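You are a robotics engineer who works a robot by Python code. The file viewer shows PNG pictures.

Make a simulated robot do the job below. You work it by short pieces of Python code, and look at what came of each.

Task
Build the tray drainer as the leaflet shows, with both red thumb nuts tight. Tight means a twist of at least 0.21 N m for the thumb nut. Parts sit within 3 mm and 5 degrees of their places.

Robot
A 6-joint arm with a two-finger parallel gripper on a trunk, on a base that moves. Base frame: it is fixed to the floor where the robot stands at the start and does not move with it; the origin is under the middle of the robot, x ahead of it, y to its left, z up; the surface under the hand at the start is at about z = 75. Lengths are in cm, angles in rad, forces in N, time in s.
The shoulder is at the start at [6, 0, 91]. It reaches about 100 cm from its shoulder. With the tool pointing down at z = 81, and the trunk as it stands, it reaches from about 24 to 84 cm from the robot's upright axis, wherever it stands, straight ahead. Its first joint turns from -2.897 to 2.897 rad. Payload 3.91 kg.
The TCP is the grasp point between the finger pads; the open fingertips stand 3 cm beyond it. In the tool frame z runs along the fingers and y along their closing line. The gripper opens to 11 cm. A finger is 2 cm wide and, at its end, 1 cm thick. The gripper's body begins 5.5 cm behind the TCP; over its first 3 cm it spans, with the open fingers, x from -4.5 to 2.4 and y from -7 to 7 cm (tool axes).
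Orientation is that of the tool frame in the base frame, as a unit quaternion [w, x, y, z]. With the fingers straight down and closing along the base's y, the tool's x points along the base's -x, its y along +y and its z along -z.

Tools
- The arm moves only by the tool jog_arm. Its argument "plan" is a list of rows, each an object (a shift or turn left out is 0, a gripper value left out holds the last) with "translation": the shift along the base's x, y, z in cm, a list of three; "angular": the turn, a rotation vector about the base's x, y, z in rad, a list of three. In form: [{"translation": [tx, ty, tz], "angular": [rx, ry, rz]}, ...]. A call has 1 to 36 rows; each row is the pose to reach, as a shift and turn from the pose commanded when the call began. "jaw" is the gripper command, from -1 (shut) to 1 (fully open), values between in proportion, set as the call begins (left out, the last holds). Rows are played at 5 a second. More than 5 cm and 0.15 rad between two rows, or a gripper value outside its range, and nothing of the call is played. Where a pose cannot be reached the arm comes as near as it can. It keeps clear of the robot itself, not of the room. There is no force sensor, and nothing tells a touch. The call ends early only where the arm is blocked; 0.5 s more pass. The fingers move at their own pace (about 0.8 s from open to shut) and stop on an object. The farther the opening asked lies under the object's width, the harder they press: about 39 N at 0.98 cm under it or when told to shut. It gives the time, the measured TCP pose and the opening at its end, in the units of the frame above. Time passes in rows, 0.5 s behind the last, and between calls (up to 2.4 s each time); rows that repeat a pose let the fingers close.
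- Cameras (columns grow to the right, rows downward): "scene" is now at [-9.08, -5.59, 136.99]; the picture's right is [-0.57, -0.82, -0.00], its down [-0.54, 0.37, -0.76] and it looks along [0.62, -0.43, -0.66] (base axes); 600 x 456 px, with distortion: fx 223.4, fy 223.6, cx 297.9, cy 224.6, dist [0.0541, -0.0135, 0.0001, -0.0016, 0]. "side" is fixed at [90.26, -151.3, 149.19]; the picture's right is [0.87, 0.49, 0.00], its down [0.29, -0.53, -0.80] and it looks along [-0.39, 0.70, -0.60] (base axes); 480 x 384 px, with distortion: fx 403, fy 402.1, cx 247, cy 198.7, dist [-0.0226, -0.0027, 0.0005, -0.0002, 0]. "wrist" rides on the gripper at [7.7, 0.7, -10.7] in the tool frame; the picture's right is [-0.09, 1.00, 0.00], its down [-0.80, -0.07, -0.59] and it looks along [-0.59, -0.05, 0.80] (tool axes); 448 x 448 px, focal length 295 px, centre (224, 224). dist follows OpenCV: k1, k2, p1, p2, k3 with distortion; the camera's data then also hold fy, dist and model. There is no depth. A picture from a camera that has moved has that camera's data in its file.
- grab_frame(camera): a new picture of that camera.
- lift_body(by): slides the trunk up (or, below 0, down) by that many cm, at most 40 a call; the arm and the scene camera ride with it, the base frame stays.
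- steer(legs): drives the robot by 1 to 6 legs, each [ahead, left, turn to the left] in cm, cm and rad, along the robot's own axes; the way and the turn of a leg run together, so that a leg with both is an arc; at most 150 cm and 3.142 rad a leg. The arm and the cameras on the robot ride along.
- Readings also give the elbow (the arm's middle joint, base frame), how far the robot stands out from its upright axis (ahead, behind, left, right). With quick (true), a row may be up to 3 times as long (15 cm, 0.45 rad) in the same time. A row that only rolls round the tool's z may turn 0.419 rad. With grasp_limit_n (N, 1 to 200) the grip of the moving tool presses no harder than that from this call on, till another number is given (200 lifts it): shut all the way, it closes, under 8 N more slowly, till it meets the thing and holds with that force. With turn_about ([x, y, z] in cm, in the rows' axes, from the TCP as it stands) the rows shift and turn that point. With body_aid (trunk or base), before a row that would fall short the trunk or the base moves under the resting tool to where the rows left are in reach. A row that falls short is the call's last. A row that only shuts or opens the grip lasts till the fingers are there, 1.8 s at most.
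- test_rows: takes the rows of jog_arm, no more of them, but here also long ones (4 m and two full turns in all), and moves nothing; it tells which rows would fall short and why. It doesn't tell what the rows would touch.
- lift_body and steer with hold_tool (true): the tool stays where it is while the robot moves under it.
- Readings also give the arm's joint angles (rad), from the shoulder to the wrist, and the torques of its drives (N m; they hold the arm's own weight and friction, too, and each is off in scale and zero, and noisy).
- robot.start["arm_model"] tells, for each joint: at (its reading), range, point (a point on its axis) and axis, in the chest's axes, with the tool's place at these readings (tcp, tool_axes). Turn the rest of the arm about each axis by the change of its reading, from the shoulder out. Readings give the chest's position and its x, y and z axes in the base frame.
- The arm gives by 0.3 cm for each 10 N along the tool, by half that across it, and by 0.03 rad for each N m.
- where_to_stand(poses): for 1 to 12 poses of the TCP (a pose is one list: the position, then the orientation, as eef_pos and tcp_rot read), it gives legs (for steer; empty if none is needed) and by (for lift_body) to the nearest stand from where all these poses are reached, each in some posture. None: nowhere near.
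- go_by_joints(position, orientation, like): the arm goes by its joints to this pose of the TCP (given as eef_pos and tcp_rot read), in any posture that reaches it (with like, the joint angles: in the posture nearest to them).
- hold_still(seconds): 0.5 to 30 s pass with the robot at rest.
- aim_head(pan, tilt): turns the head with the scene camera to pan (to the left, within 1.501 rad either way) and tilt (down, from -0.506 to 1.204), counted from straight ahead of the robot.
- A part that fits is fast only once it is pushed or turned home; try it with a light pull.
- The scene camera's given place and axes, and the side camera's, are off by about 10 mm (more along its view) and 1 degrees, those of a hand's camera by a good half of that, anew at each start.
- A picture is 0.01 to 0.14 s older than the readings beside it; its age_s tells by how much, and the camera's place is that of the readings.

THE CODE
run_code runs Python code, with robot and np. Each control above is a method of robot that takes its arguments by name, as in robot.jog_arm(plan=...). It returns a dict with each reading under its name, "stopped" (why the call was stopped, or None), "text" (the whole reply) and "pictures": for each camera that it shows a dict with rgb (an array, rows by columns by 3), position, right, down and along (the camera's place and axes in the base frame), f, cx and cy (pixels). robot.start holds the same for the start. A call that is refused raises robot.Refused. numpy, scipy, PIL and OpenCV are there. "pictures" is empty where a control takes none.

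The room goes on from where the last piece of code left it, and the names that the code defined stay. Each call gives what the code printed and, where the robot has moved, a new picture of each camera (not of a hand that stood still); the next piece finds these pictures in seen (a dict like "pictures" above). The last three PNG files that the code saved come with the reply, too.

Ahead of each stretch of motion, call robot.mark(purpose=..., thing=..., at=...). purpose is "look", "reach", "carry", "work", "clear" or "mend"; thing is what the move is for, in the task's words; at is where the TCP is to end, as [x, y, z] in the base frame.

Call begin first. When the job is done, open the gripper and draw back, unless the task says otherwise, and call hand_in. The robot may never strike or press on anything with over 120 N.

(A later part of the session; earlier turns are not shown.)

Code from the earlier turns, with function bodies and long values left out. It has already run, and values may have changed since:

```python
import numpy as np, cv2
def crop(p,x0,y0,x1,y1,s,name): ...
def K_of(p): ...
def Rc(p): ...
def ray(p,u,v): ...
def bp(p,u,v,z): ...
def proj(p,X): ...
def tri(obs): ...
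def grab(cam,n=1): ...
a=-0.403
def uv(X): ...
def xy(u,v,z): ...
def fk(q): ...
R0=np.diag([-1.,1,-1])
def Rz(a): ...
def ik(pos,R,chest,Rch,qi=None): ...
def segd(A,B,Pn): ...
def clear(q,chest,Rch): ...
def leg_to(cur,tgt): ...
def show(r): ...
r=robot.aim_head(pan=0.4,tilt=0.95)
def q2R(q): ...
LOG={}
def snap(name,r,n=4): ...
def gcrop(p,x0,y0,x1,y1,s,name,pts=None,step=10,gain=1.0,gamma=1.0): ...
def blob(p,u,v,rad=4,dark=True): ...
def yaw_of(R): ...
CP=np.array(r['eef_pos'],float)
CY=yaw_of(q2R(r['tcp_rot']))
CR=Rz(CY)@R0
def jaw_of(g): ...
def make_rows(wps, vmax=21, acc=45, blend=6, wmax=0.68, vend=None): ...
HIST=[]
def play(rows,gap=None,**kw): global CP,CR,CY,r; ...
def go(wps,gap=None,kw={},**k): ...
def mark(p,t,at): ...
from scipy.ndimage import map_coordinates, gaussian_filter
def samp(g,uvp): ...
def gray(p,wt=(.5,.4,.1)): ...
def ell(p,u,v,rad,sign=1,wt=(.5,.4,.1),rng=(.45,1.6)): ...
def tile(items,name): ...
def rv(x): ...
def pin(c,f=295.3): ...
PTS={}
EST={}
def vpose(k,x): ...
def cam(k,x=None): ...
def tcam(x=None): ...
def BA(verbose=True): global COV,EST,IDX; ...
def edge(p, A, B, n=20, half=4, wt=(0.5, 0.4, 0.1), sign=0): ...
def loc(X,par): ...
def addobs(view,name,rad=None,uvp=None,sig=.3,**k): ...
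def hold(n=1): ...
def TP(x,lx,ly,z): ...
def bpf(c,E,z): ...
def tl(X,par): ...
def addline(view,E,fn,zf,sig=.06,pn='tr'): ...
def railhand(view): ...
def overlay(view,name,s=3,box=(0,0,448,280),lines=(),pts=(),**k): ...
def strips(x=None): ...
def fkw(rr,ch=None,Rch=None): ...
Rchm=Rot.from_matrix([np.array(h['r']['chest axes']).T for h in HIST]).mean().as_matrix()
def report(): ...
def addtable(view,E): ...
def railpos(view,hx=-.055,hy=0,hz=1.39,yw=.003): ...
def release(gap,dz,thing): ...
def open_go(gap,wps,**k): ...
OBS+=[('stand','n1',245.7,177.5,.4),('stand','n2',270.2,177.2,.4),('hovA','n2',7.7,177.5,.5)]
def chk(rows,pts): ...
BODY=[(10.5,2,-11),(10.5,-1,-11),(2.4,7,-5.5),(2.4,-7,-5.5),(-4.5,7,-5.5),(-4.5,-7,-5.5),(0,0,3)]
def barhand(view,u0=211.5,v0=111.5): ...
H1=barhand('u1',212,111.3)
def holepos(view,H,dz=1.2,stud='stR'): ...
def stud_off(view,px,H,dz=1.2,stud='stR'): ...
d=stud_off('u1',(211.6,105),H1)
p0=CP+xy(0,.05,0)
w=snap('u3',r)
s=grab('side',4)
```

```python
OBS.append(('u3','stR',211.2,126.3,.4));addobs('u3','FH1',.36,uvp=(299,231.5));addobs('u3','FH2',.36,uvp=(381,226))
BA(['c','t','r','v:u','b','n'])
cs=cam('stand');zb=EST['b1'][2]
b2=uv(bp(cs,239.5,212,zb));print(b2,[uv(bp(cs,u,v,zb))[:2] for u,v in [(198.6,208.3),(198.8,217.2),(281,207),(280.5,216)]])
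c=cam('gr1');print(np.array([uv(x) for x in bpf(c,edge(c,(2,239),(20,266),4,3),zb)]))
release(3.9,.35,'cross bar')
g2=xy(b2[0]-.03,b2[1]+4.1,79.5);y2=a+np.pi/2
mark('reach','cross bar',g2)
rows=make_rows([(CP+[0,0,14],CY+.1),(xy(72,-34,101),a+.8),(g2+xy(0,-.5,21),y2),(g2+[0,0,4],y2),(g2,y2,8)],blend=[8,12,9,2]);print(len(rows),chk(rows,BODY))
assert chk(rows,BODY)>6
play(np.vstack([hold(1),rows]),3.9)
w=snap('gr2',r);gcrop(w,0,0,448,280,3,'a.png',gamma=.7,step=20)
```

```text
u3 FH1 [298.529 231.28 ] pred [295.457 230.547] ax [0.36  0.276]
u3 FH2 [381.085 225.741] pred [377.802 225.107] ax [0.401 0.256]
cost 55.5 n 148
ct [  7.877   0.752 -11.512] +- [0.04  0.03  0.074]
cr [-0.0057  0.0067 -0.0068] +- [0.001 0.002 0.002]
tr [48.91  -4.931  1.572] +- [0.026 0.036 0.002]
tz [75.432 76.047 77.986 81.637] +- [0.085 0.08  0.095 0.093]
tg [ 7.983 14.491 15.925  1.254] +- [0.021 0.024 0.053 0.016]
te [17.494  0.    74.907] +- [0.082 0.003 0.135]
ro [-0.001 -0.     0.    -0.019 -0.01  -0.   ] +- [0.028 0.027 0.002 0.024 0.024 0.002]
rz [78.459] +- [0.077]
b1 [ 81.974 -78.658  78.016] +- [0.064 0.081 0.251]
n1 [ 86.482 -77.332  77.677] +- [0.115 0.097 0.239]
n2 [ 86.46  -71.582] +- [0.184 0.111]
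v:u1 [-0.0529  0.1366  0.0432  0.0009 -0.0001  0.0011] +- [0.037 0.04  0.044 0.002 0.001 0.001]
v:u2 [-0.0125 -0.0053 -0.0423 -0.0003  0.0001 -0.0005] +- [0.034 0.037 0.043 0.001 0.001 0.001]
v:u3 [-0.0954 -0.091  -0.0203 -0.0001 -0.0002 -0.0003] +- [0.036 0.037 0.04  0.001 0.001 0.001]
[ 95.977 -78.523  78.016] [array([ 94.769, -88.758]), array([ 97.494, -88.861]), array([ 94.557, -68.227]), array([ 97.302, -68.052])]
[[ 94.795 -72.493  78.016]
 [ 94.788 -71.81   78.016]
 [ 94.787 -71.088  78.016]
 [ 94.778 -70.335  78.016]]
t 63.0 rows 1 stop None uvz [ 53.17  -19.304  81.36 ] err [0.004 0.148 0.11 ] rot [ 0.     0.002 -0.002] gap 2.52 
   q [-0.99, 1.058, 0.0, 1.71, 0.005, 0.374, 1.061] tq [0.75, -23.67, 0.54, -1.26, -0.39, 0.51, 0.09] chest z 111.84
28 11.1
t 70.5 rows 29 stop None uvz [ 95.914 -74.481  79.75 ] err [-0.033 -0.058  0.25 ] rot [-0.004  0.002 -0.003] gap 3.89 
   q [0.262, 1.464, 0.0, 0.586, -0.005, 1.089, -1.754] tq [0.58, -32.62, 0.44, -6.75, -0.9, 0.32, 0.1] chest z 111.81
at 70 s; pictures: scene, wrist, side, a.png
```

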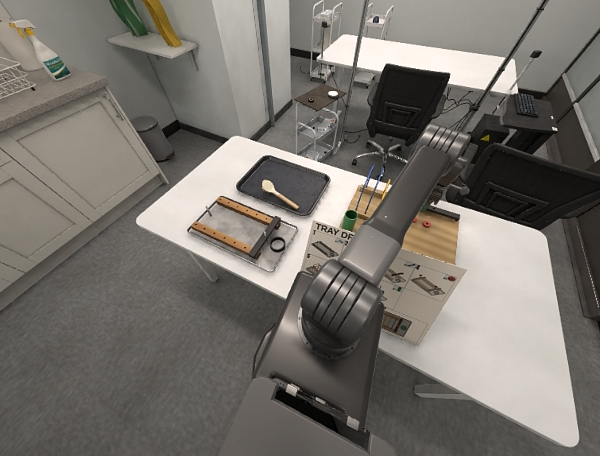

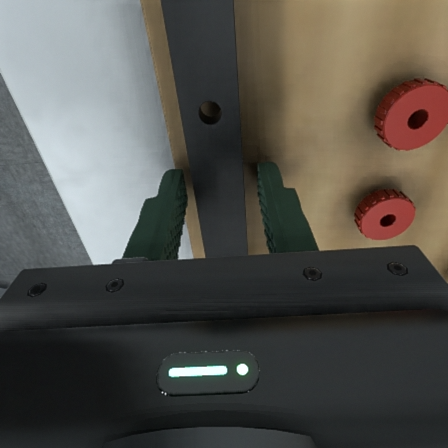

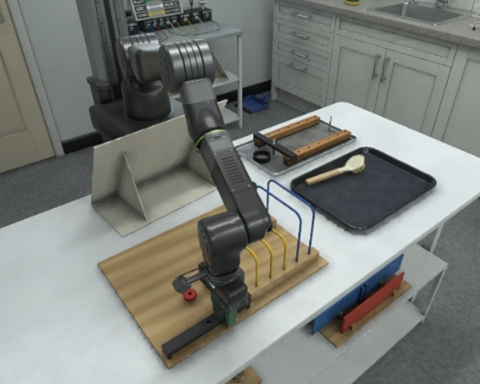

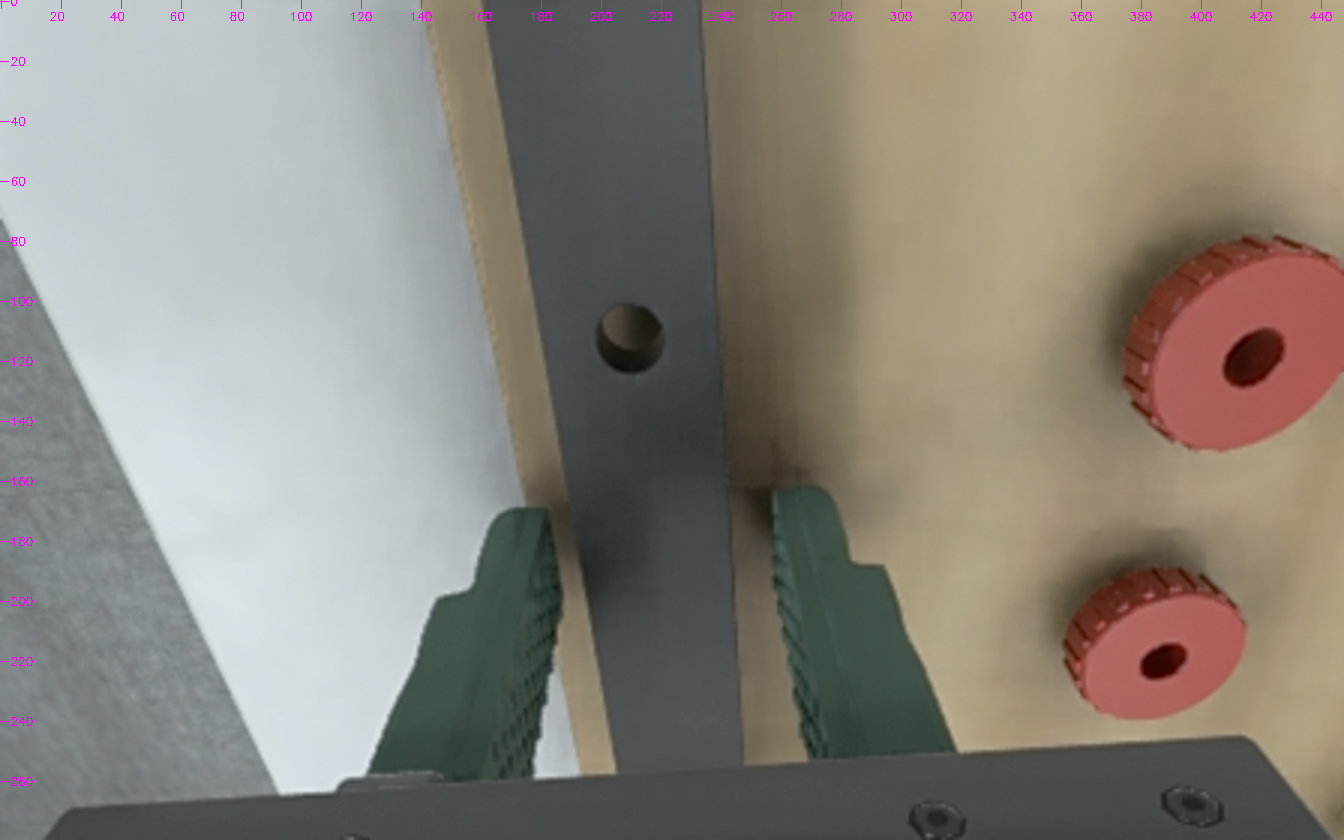

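```python
SIGP=np.array([.07,.07,.07,.002,.002,.002])
w=LOG['gr2']
for n,u,v,rd in [('n1',417.5,118.5,9.5),('n2',387.3,219.7,6.7)]:
    e,ax=ell(w,u,v,rd,wt=(1,0,0),rng=(.6,1.35));print(e,ax);OBS.append(('gr2',n,*e,.4))
mark('carry','cross bar',TP(EST,14.5,-4.1,81.3))
play(hold(1),gap=0);w=snap('cl2',r);H2=barhand('cl2',211.5,112)
y0=a+EST['tr'][2]-np.pi/2+.002
tg=TP(EST,14.5-.05,-H2[0]-.05,85.0)
rows=make_rows([(CP+[0,0,21.5],CY-.05),(xy(76,-28,101),a+.8),(tg+[0,0,10],y0+.03),(tg,y0,10)],blend=[8,16,7]);print(len(rows),chk(rows,BODY+[(14.4,0,3),(10,0,3)]))
assert chk(rows,BODY+[(14.4,0,3),(10,0,3)])>6
play(rows);w=snap('u4',r);overlay('u4','a.png',pts=[PTS['FH%d'%i](EST) for i in range(7)]+[PTS['stL'](EST)],gamma=.8);gcrop(w,185,85,240,140,14,'b.png',gamma=.6,step=5)
```

```text
[417.411 118.799] [11.973  7.68 ]
[387.323 220.011] [8.497 5.355]
t 71.2 rows 1 stop None uvz [ 95.873 -74.488  79.73 ] err [-0.074 -0.065  0.23 ] rot [-0.004  0.002 -0.006] gap 2.48 
   q [0.262, 1.464, 0.0, 0.586, -0.005, 1.091, -1.754] tq [0.91, -32.85, 0.56, -6.72, -0.88, 0.37, 0.05] chest z 111.81
cl2 [211.48  112.178] [12.277 11.426] [ 4.132 -0.053  1.677] (array([-0.008, -1.314]), array([-0.003,  1.268]))
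33 14.1
t 79.0 rows 33 stop None uvz [53.062  9.457 85.32 ] err [-0.01  -0.067  0.32 ] rot [-0.002 -0.002 -0.003] gap 2.48 
   q [-1.196, 1.299, 0.0, 0.794, 0.0, 1.049, 1.269] tq [1.13, -31.55, 0.58, -7.07, -0.84, 0.49, 0.03] chest z 111.76
at 79 s; pictures: scene, wrist, side, a.png, b.png
```

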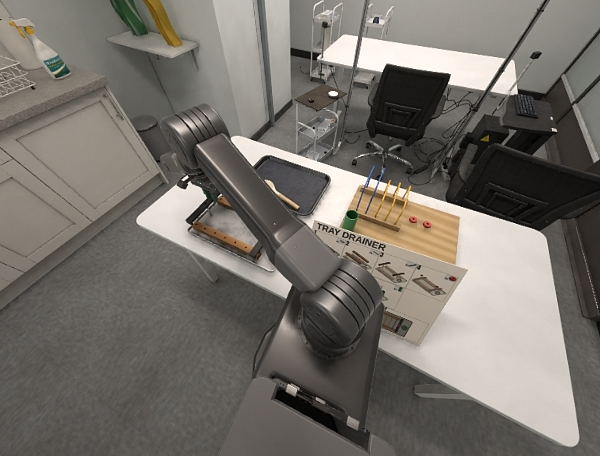

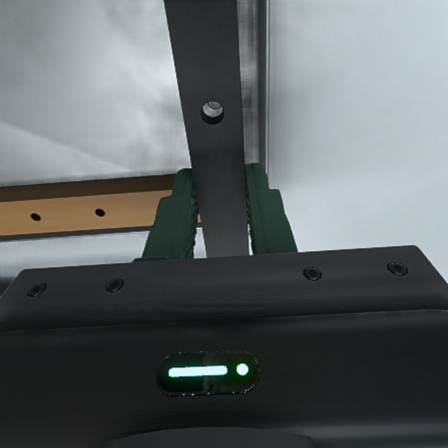

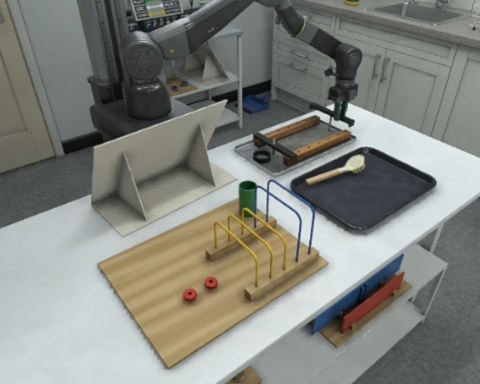

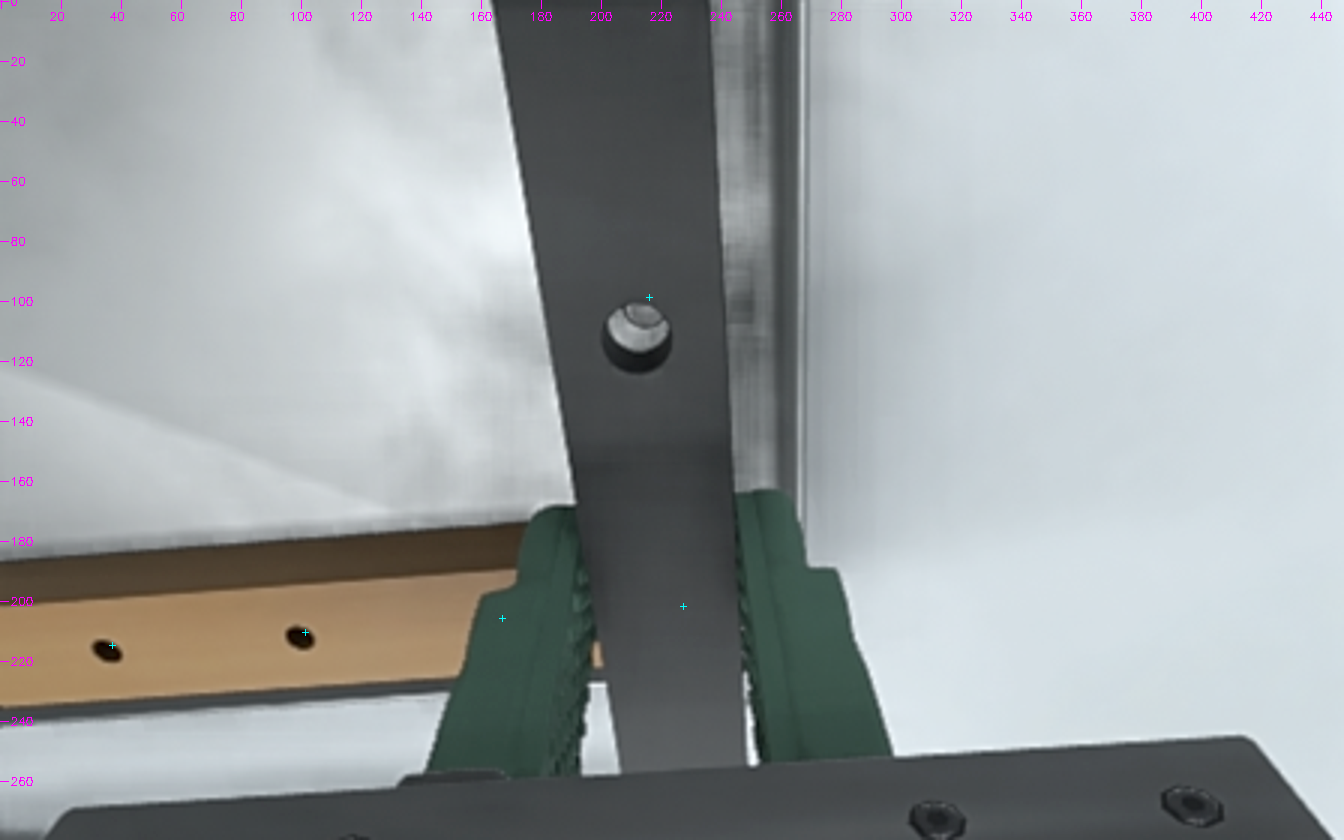

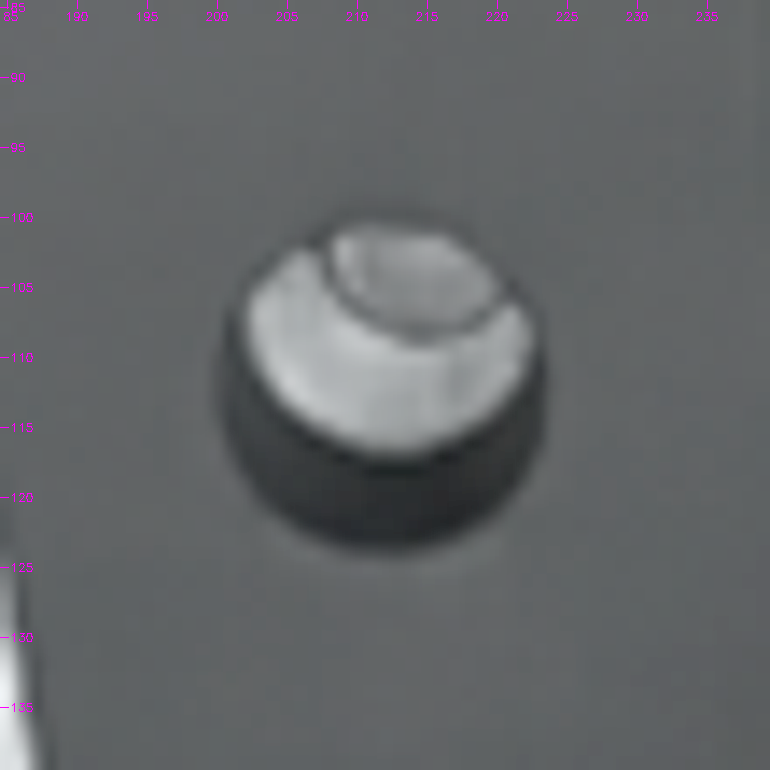

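```python
addobs('u4','FH3',.36,uvp=(35.3,216.5));addobs('u4','FH4',.36,uvp=(99.7,212));OBS.append(('u4','stL',215,101.3,.6))
BA(['c','t','v:u4','n'])
H2=barhand('u4',212,112);d=stud_off('u4',(215,101.3),H2,stud='stL');holepos('u4',H2,stud='stL')
p0=CP+xy(d[0],d[1]*.8,0)
go([(p0+[0,0,-.3],CY),(p0+[0,0,-1.5],CY,2.5)],vmax=4,blend=.2)
w=snap('u5',r);gcrop(w,185,85,240,140,14,'b.png',gamma=.6,step=5)
```

```text
u4 FH3 [ 35.273 216.683] pred [ 37.076 214.784] ax [0.402 0.248]
u4 FH4 [ 99.595 212.246] pred [101.288 210.304] ax [0.38  0.267]
cost 55.9 n 158
ct [  7.894   0.755 -11.543] +- [0.041 0.028 0.074]
cr [-0.0056  0.0065 -0.0057] +- [0.002 0.002 0.001]
tr [48.905 -4.942  1.571] +- [0.026 0.035 0.002]
tz [75.455 76.077 78.015 81.654] +- [0.085 0.08  0.095 0.091]
tg [ 7.978 14.499 15.924  1.252] +- [0.022 0.02  0.054 0.016]
te [17.501  0.    74.919] +- [0.081 0.003 0.136]
n1 [ 86.55  -77.339  77.572] +- [0.05  0.054 0.101]
n2 [ 86.537 -71.574] +- [0.053 0.063]
v:u4 [-0.0292  0.0734 -0.098   0.0012 -0.0001  0.0005] +- [0.044 0.049 0.059 0.002 0.002 0.002]
u4 [211.902 111.39 ] [12.914 12.142] [ 4.172 -0.028  1.68 ] (array([-0.006, -1.304]), array([-0.006,  1.296]))
stud in tool [4.104 0.061 3.568] shift needed [ 0.069  0.089 -0.688]
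hole bottom - stud top (u,v,z) [-0.06  -0.077  0.68 ] yaw err 0.0006
t 80.0 rows 4 stop None uvz [53.084  9.608 83.69 ] err [-0.057  0.013  0.19 ] rot [-0.002 -0.002 -0.003] gap 2.48 
   q [-1.194, 1.325, 0.0, 0.785, 0.0, 1.03, 1.269] tq [1.34, -32.21, 0.54, -6.54, -0.83, 0.35, 0.03] chest z 111.76
at 80 s; pictures: scene, wrist, side, b.png
```

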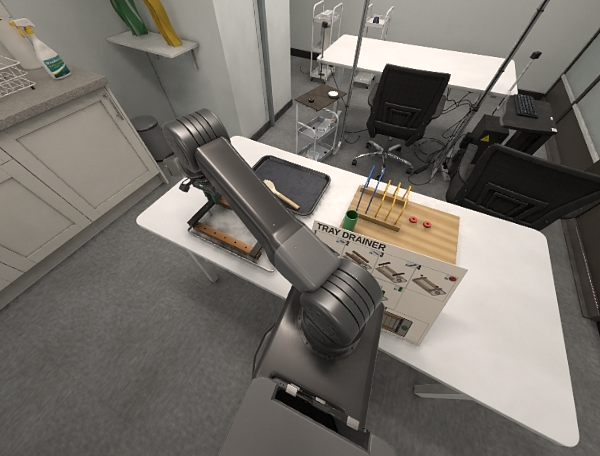

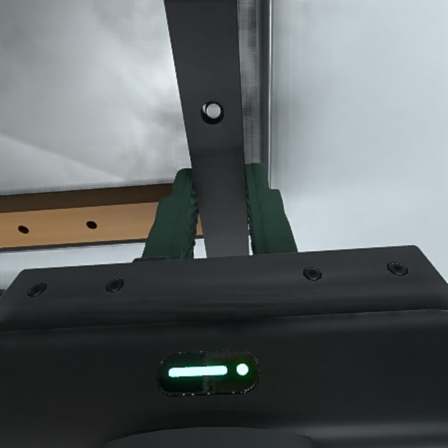

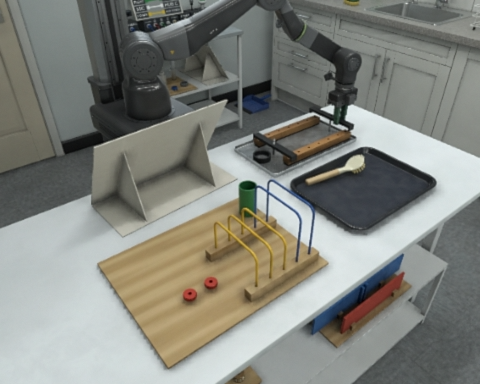

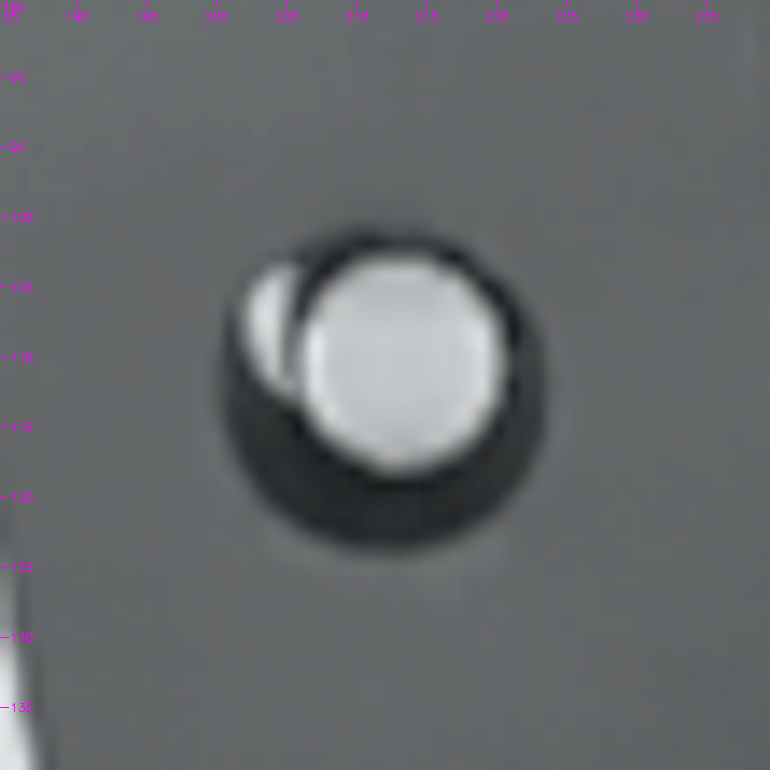

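```python
OBS.append(('u5','stL',213.1,110.3,.3));addobs('u5','FH3',.36,uvp=(23.5,229.5));addobs('u5','FH4',.36,uvp=(92,225))
go([(np.r_[CP[:2],80.8],CY)],vmax=3.5)
w=snap('u6',r);gcrop(w,185,85,240,140,14,'b.png',gamma=.6,step=5)
s=grab('side',4);crop(s,225,95,365,185,8,'a.png')
c=cam('gr2');gcrop(c,340,70,448,250,6,'c.png',gamma=.8)
```

```text
u5 FH3 [ 22.929 229.223] pred [ 22.897 228.22 ] ax [0.415 0.24 ]
u5 FH4 [ 91.186 224.536] pred [ 91.027 223.605] ax [0.386 0.26 ]
t 81.3 rows 5 stop None uvz [53.19   9.795 81.23 ] err [0.049 0.199 0.43 ] rot [ 0.     0.    -0.003] gap 2.48 
   q [-1.194, 1.37, 0.0, 0.759, 0.002, 1.009, 1.267] tq [0.92, -28.01, 0.64, -5.45, -0.74, 0.17, 0.1] chest z 111.82
at 81 s; pictures: scene, wrist, side, b.png, a.png, c.png
```

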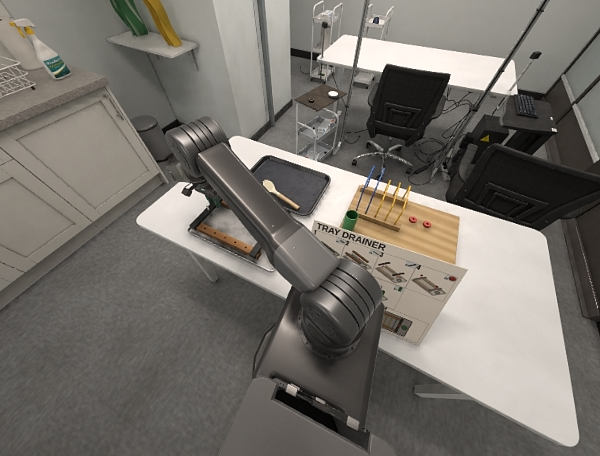

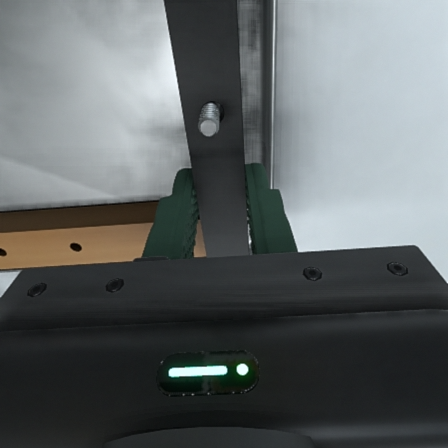

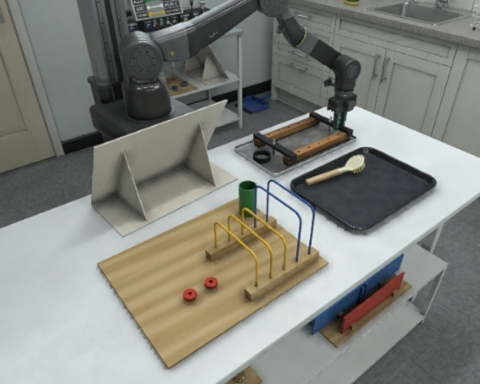

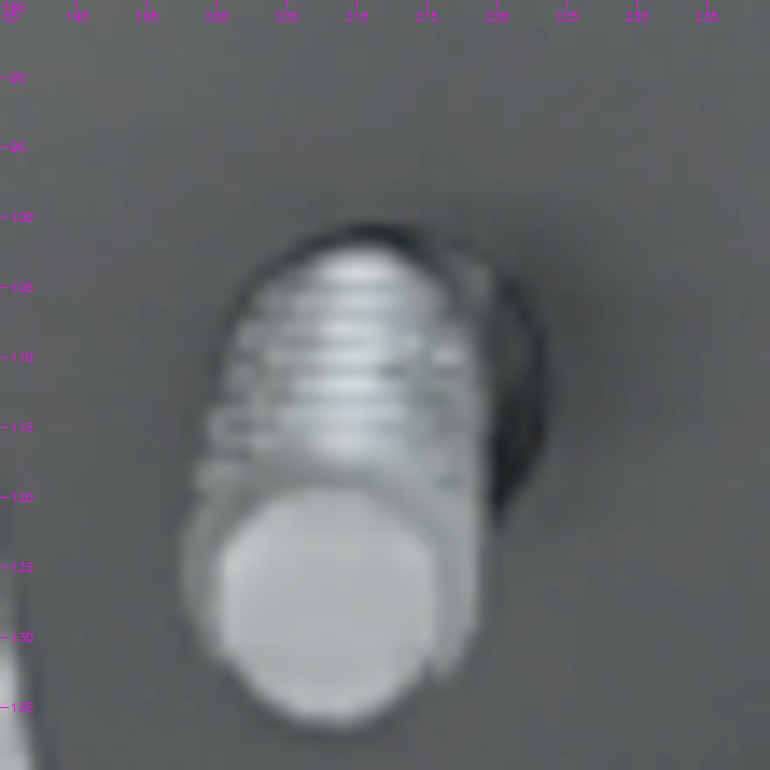

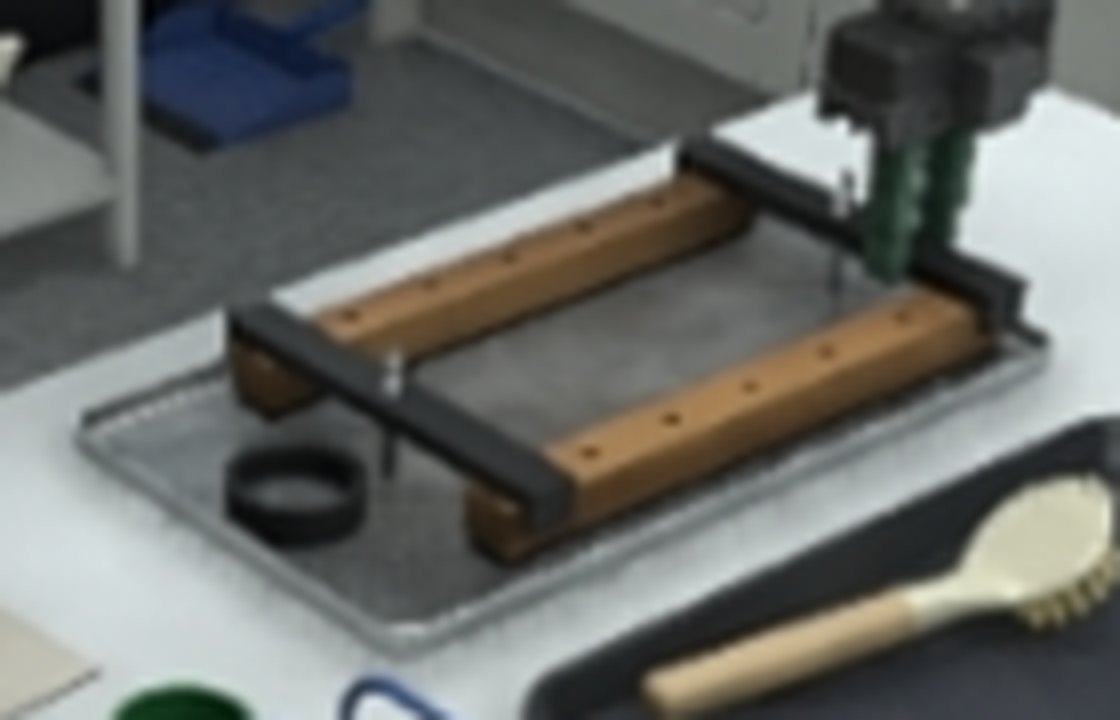

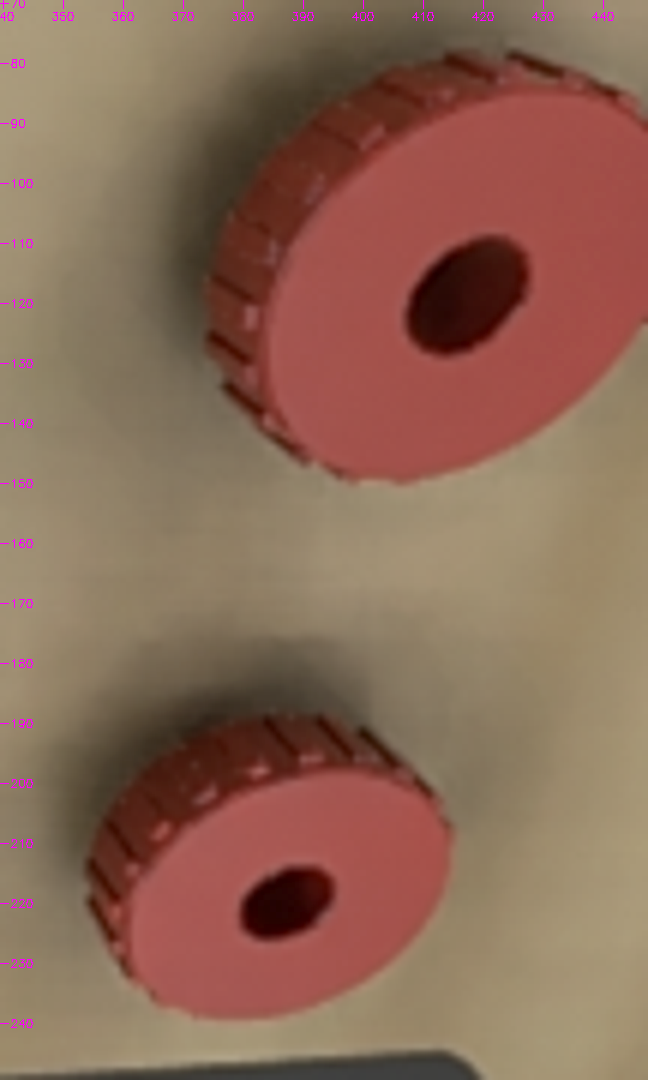

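```python
mark('clear','cross bar',CP+[0,0,.3]);play(np.array([np.r_[CP+xy(0,-.08,.3),CY]]))
w=snap('u7',r);gcrop(w,185,85,240,140,14,'b.png',gamma=.6,step=5)
gn=xy(EST['n1'][0]+.02,EST['n1'][1]-.02,79.15);y2=a+np.pi/2
mark('reach','red thumb nut',gn)
rows=make_rows([(CP+[0,0,12],CY+.05),(xy(72,-34,101),a+.9),(gn+xy(0,-.5,21),y2),(gn+[0,0,4],y2),(gn,y2,8)],blend=[8,12,9,2]);print(len(rows),chk(rows,BODY))
assert chk(rows,BODY)>6
play(np.vstack([hold(1),rows]),4.6)
w=snap('gn1',r);gcrop(w,150,120,300,270,6,'a.png',gamma=.7,pts=proj(tcam(),[[0,0,r['eef_pos'][2]-77.57]]))
s=grab('side',4);crop(s,130,190,290,320,7,'c.png')
```

```text
t 81.8 rows 1 stop None uvz [53.228  9.756 81.23 ] err [0.087 0.241 0.13 ] rot [-0.    -0.002 -0.003] gap 2.48 
   q [-1.194, 1.368, 0.0, 0.764, 0.0, 1.005, 1.267] tq [1.8, -30.2, 0.69, -5.25, -1.04, 0.4, 0.08] chest z 111.8
33 15.2
t 90.1 rows 34 stop None uvz [ 86.662 -77.208  79.39 ] err [0.092 0.15  0.24 ] rot [ 0.001  0.006 -0.003] gap 4.61 
   q [0.333, 1.312, 0.0, 0.979, -0.003, 0.852, -1.824] tq [1.15, -30.33, 0.61, -5.32, -0.8, 0.41, 0.08] chest z 111.9
at 90 s; pictures: scene, wrist, side, b.png, a.png, c.png
```

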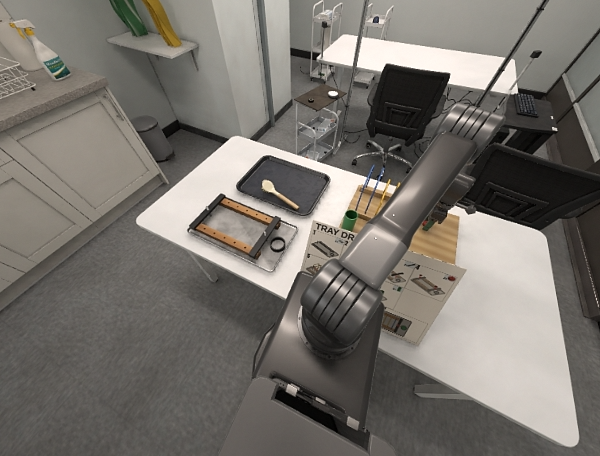

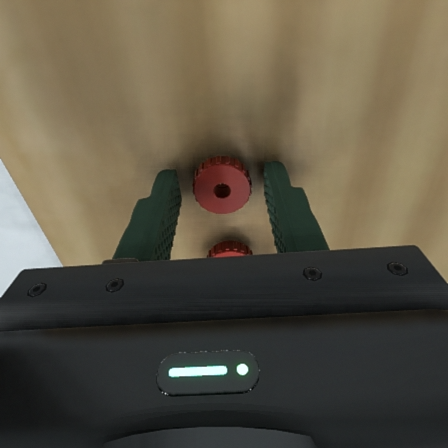

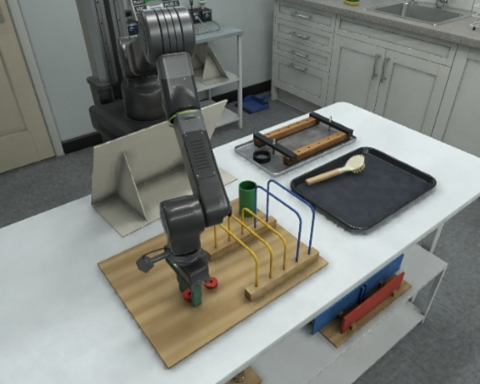

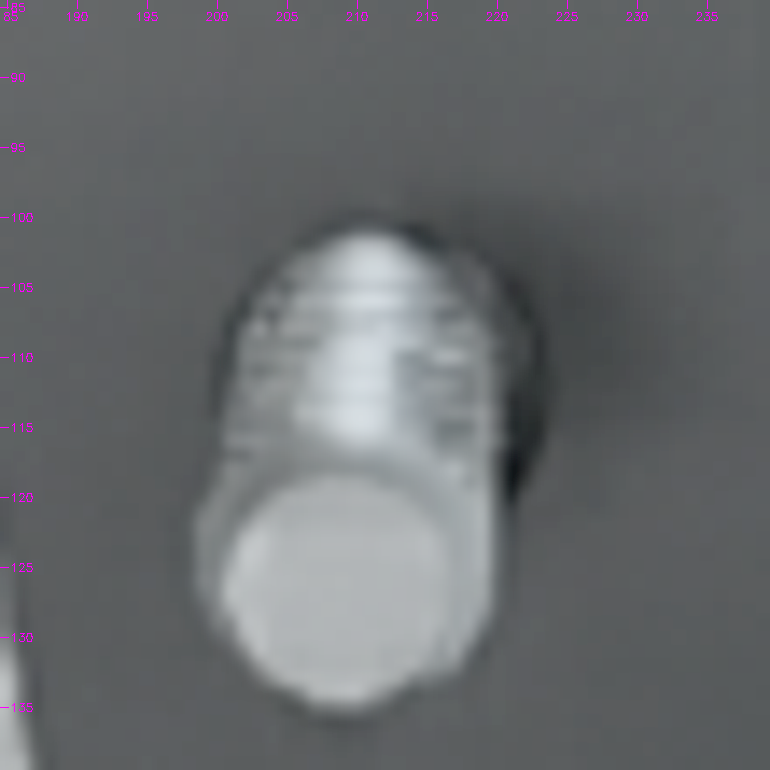

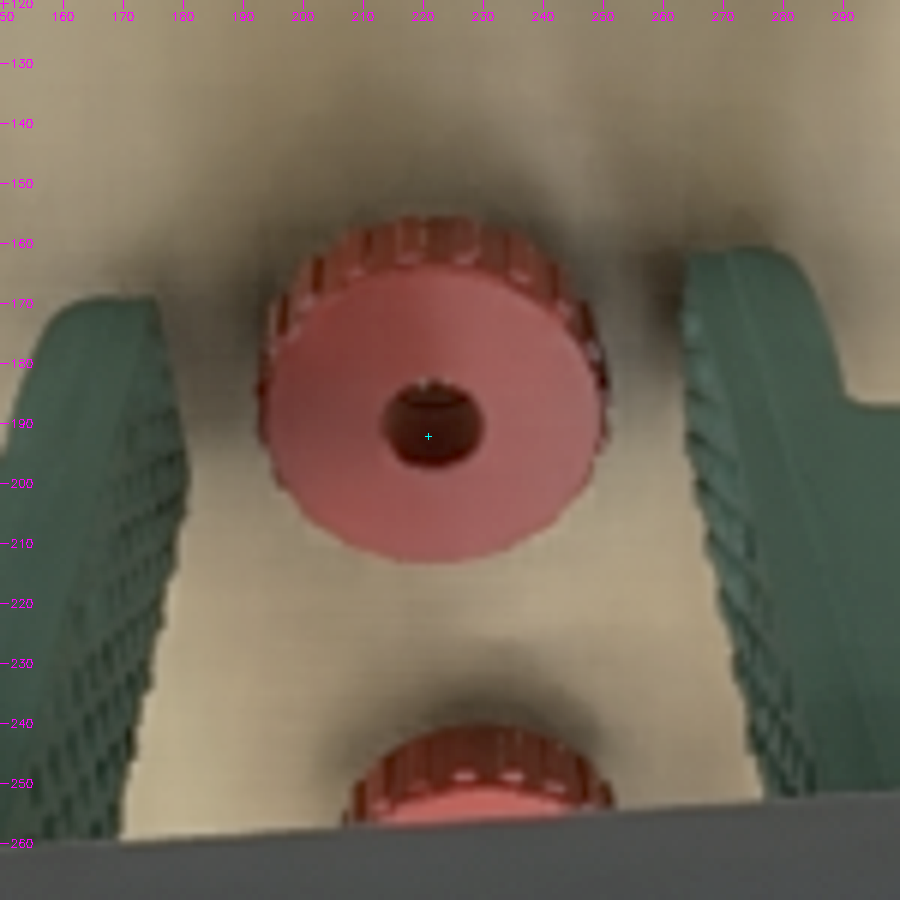

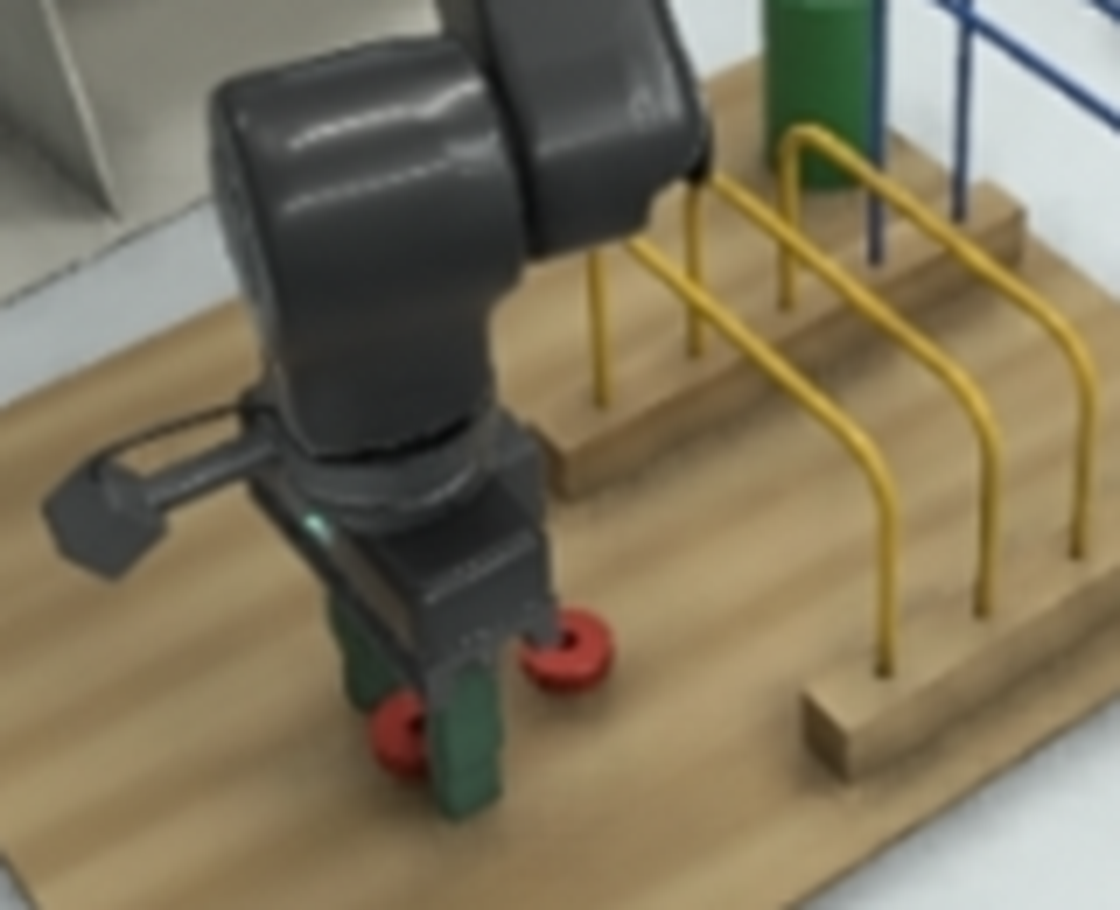

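```python
def nuthand(view,z=None,u0=221.5,v0=191):
    p=LOG[view];tc=tcam();e,ax=ell(p,u0,v0,7.8,wt=(1,0,0),rng=(.75,1.3))
    # top face outline, lower arc only
    g=gaussian_filter(p['rgb'][...,0].astype(float)-p['rgb'][...,1],.6);E=[]
    for th in np.radians(np.arange(50,131,8)):
        d=np.array([np.cos(th),np.sin(th)]);rs=np.arange(17,33,.1);pr=samp(g,e+rs[:,None]*d);E.append(e+d*rs[np.gradient(gaussian_filter(pr,4)).argmin()])
    if z is None: z=1.8
    H=bpf(tc,[e],z)[0];print(view,e,ax,H,'rim radius',np.linalg.norm(bpf(tc,E,z)-H,axis=1).mean());return H
w=LOG['gn1'];Hn=nuthand('gn1',79.39-77.57)
OBS.append(('gn1','n1',*ell(w,221.5,191,7.8,wt=(1,0,0),rng=(.75,1.3))[0],.3))
mark('carry','red thumb nut',TP(EST,-14.5,0,85))
d=CR@np.r_[Hn[:2],0]
play(np.vstack([np.r_[CP+d,CY]]*4),gap=0);w=snap('cn1',r);Hn=nuthand('cn1',1.8)
gcrop(w,150,120,300,270,6,'a.png',gamma=.7,pts=proj(tcam(),[[0,0,1.8]]))
```

```text
gn1 [221.694 190.429] [8.517 7.219] [0.106 0.049 1.82 ] rim radius 1.4656999564271218
t 91.1 rows 4 stop None uvz [ 86.437 -77.293  79.53 ] err [-0.084  0.172  0.38 ] rot [ 0.004  0.005 -0.003] gap 2.8 
   q [0.337, 1.312, 0.0, 0.979, -0.002, 0.853, -1.827] tq [1.27, -29.94, 0.51, -5.47, -0.79, 0.36, 0.09] chest z 111.9
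cn1 [221.158 194.493] [8.422 7.104] [-0.125  0.001  1.8  ] rim radius 1.4457991828578665
at 91 s; pictures: scene, wrist, side, a.png
```

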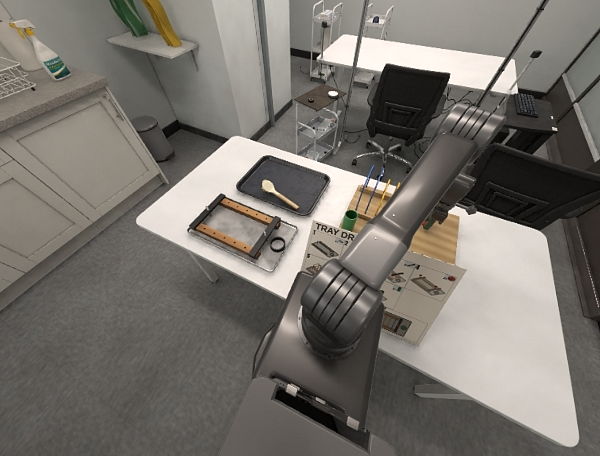

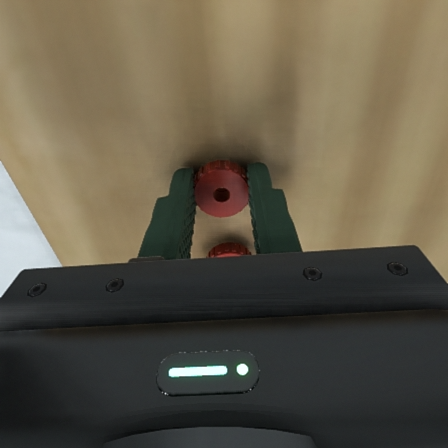

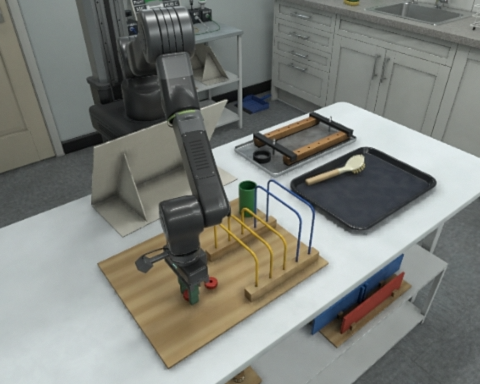

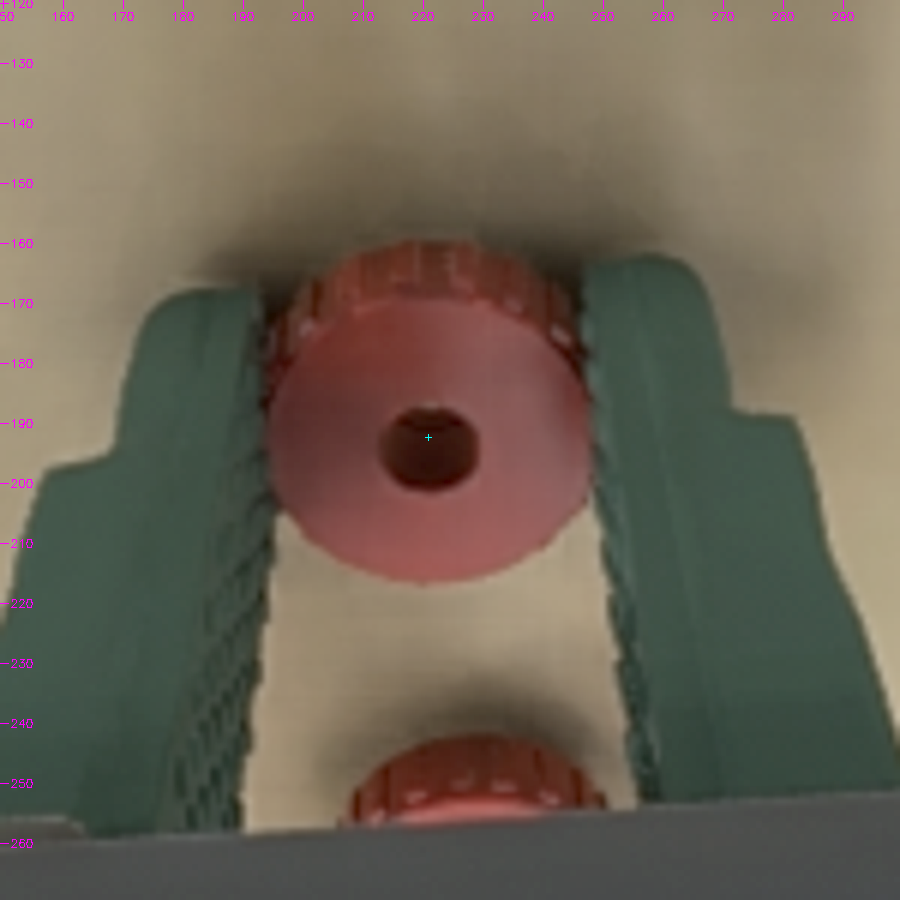

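```python
chm=np.mean([h['r']['chest position'] for h in HIST],0)
def q_at(P_,yaw): return ik(P_,Rz(yaw)@R0,chm,Rchm)[0]
SR=PTS['stR'](EST);SL=PTS['stL'](EST)
def yaw_for_q7(P_,q7):
    q=q_at(P_,a);return a+(q[6]-q7)
yS=yaw_for_q7(np.r_[SR[:2],85],-2.88);print(yS-a)
Hn=np.array([-.15,0,1.85])
tg=np.r_[SR[:2],86]-Rz(yS)@R0@np.r_[Hn[:2],0]
rows=make_rows([(CP+[0,0,3],CY,10),(CP+[0,0,21],CY+.25),(xy(68,-38,101),a+3.0),(tg+[0,0,9],yS-.1),(tg,yS,10)],blend=[1,8,14,6]);print(len(rows),chk(rows,BODY),[round(q_at(w_[:3],w_[3])[6],2) for w_ in rows[::3]])
assert chk(rows,BODY)>6
play(rows);w=snap('v1',r);overlay('v1','a.png',pts=[PTS[s+'H%d'%i](EST) for i in range(7) for s in 'NF']+[PTS['stR'](EST),np.r_[SR[:2],79.67]],gamma=.8)
gcrop(w,180,120,270,225,10,'b.png',gamma=.7);nuthand('v1',1.85,221,194.5)
```

```text
4.032569514048382
28 6.9 [np.float64(-1.84), np.float64(-1.94), np.float64(-2.14), np.float64(-2.3), np.float64(-2.4), np.float64(-2.49), np.float64(-2.6), np.float64(-2.71), np.float64(-2.83), np.float64(-2.88)]
t 97.7 rows 28 stop None uvz [ 48.967 -19.161  86.31 ] err [-0.036  0.163  0.31 ] rot [-0.004 -0.001 -0.005] gap 2.8 
   q [-1.08, 0.92, 0.0, 1.803, -0.002, 0.419, -2.873] tq [1.12, -21.06, 0.58, -2.0, -0.37, 0.3, 0.06] chest z 111.76
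v1 [221.45  194.279] [8.308 6.965] [-0.143  0.014  1.85 ] rim radius 1.4223268982786401
at 98 s; pictures: scene, wrist, side, a.png, b.png
```

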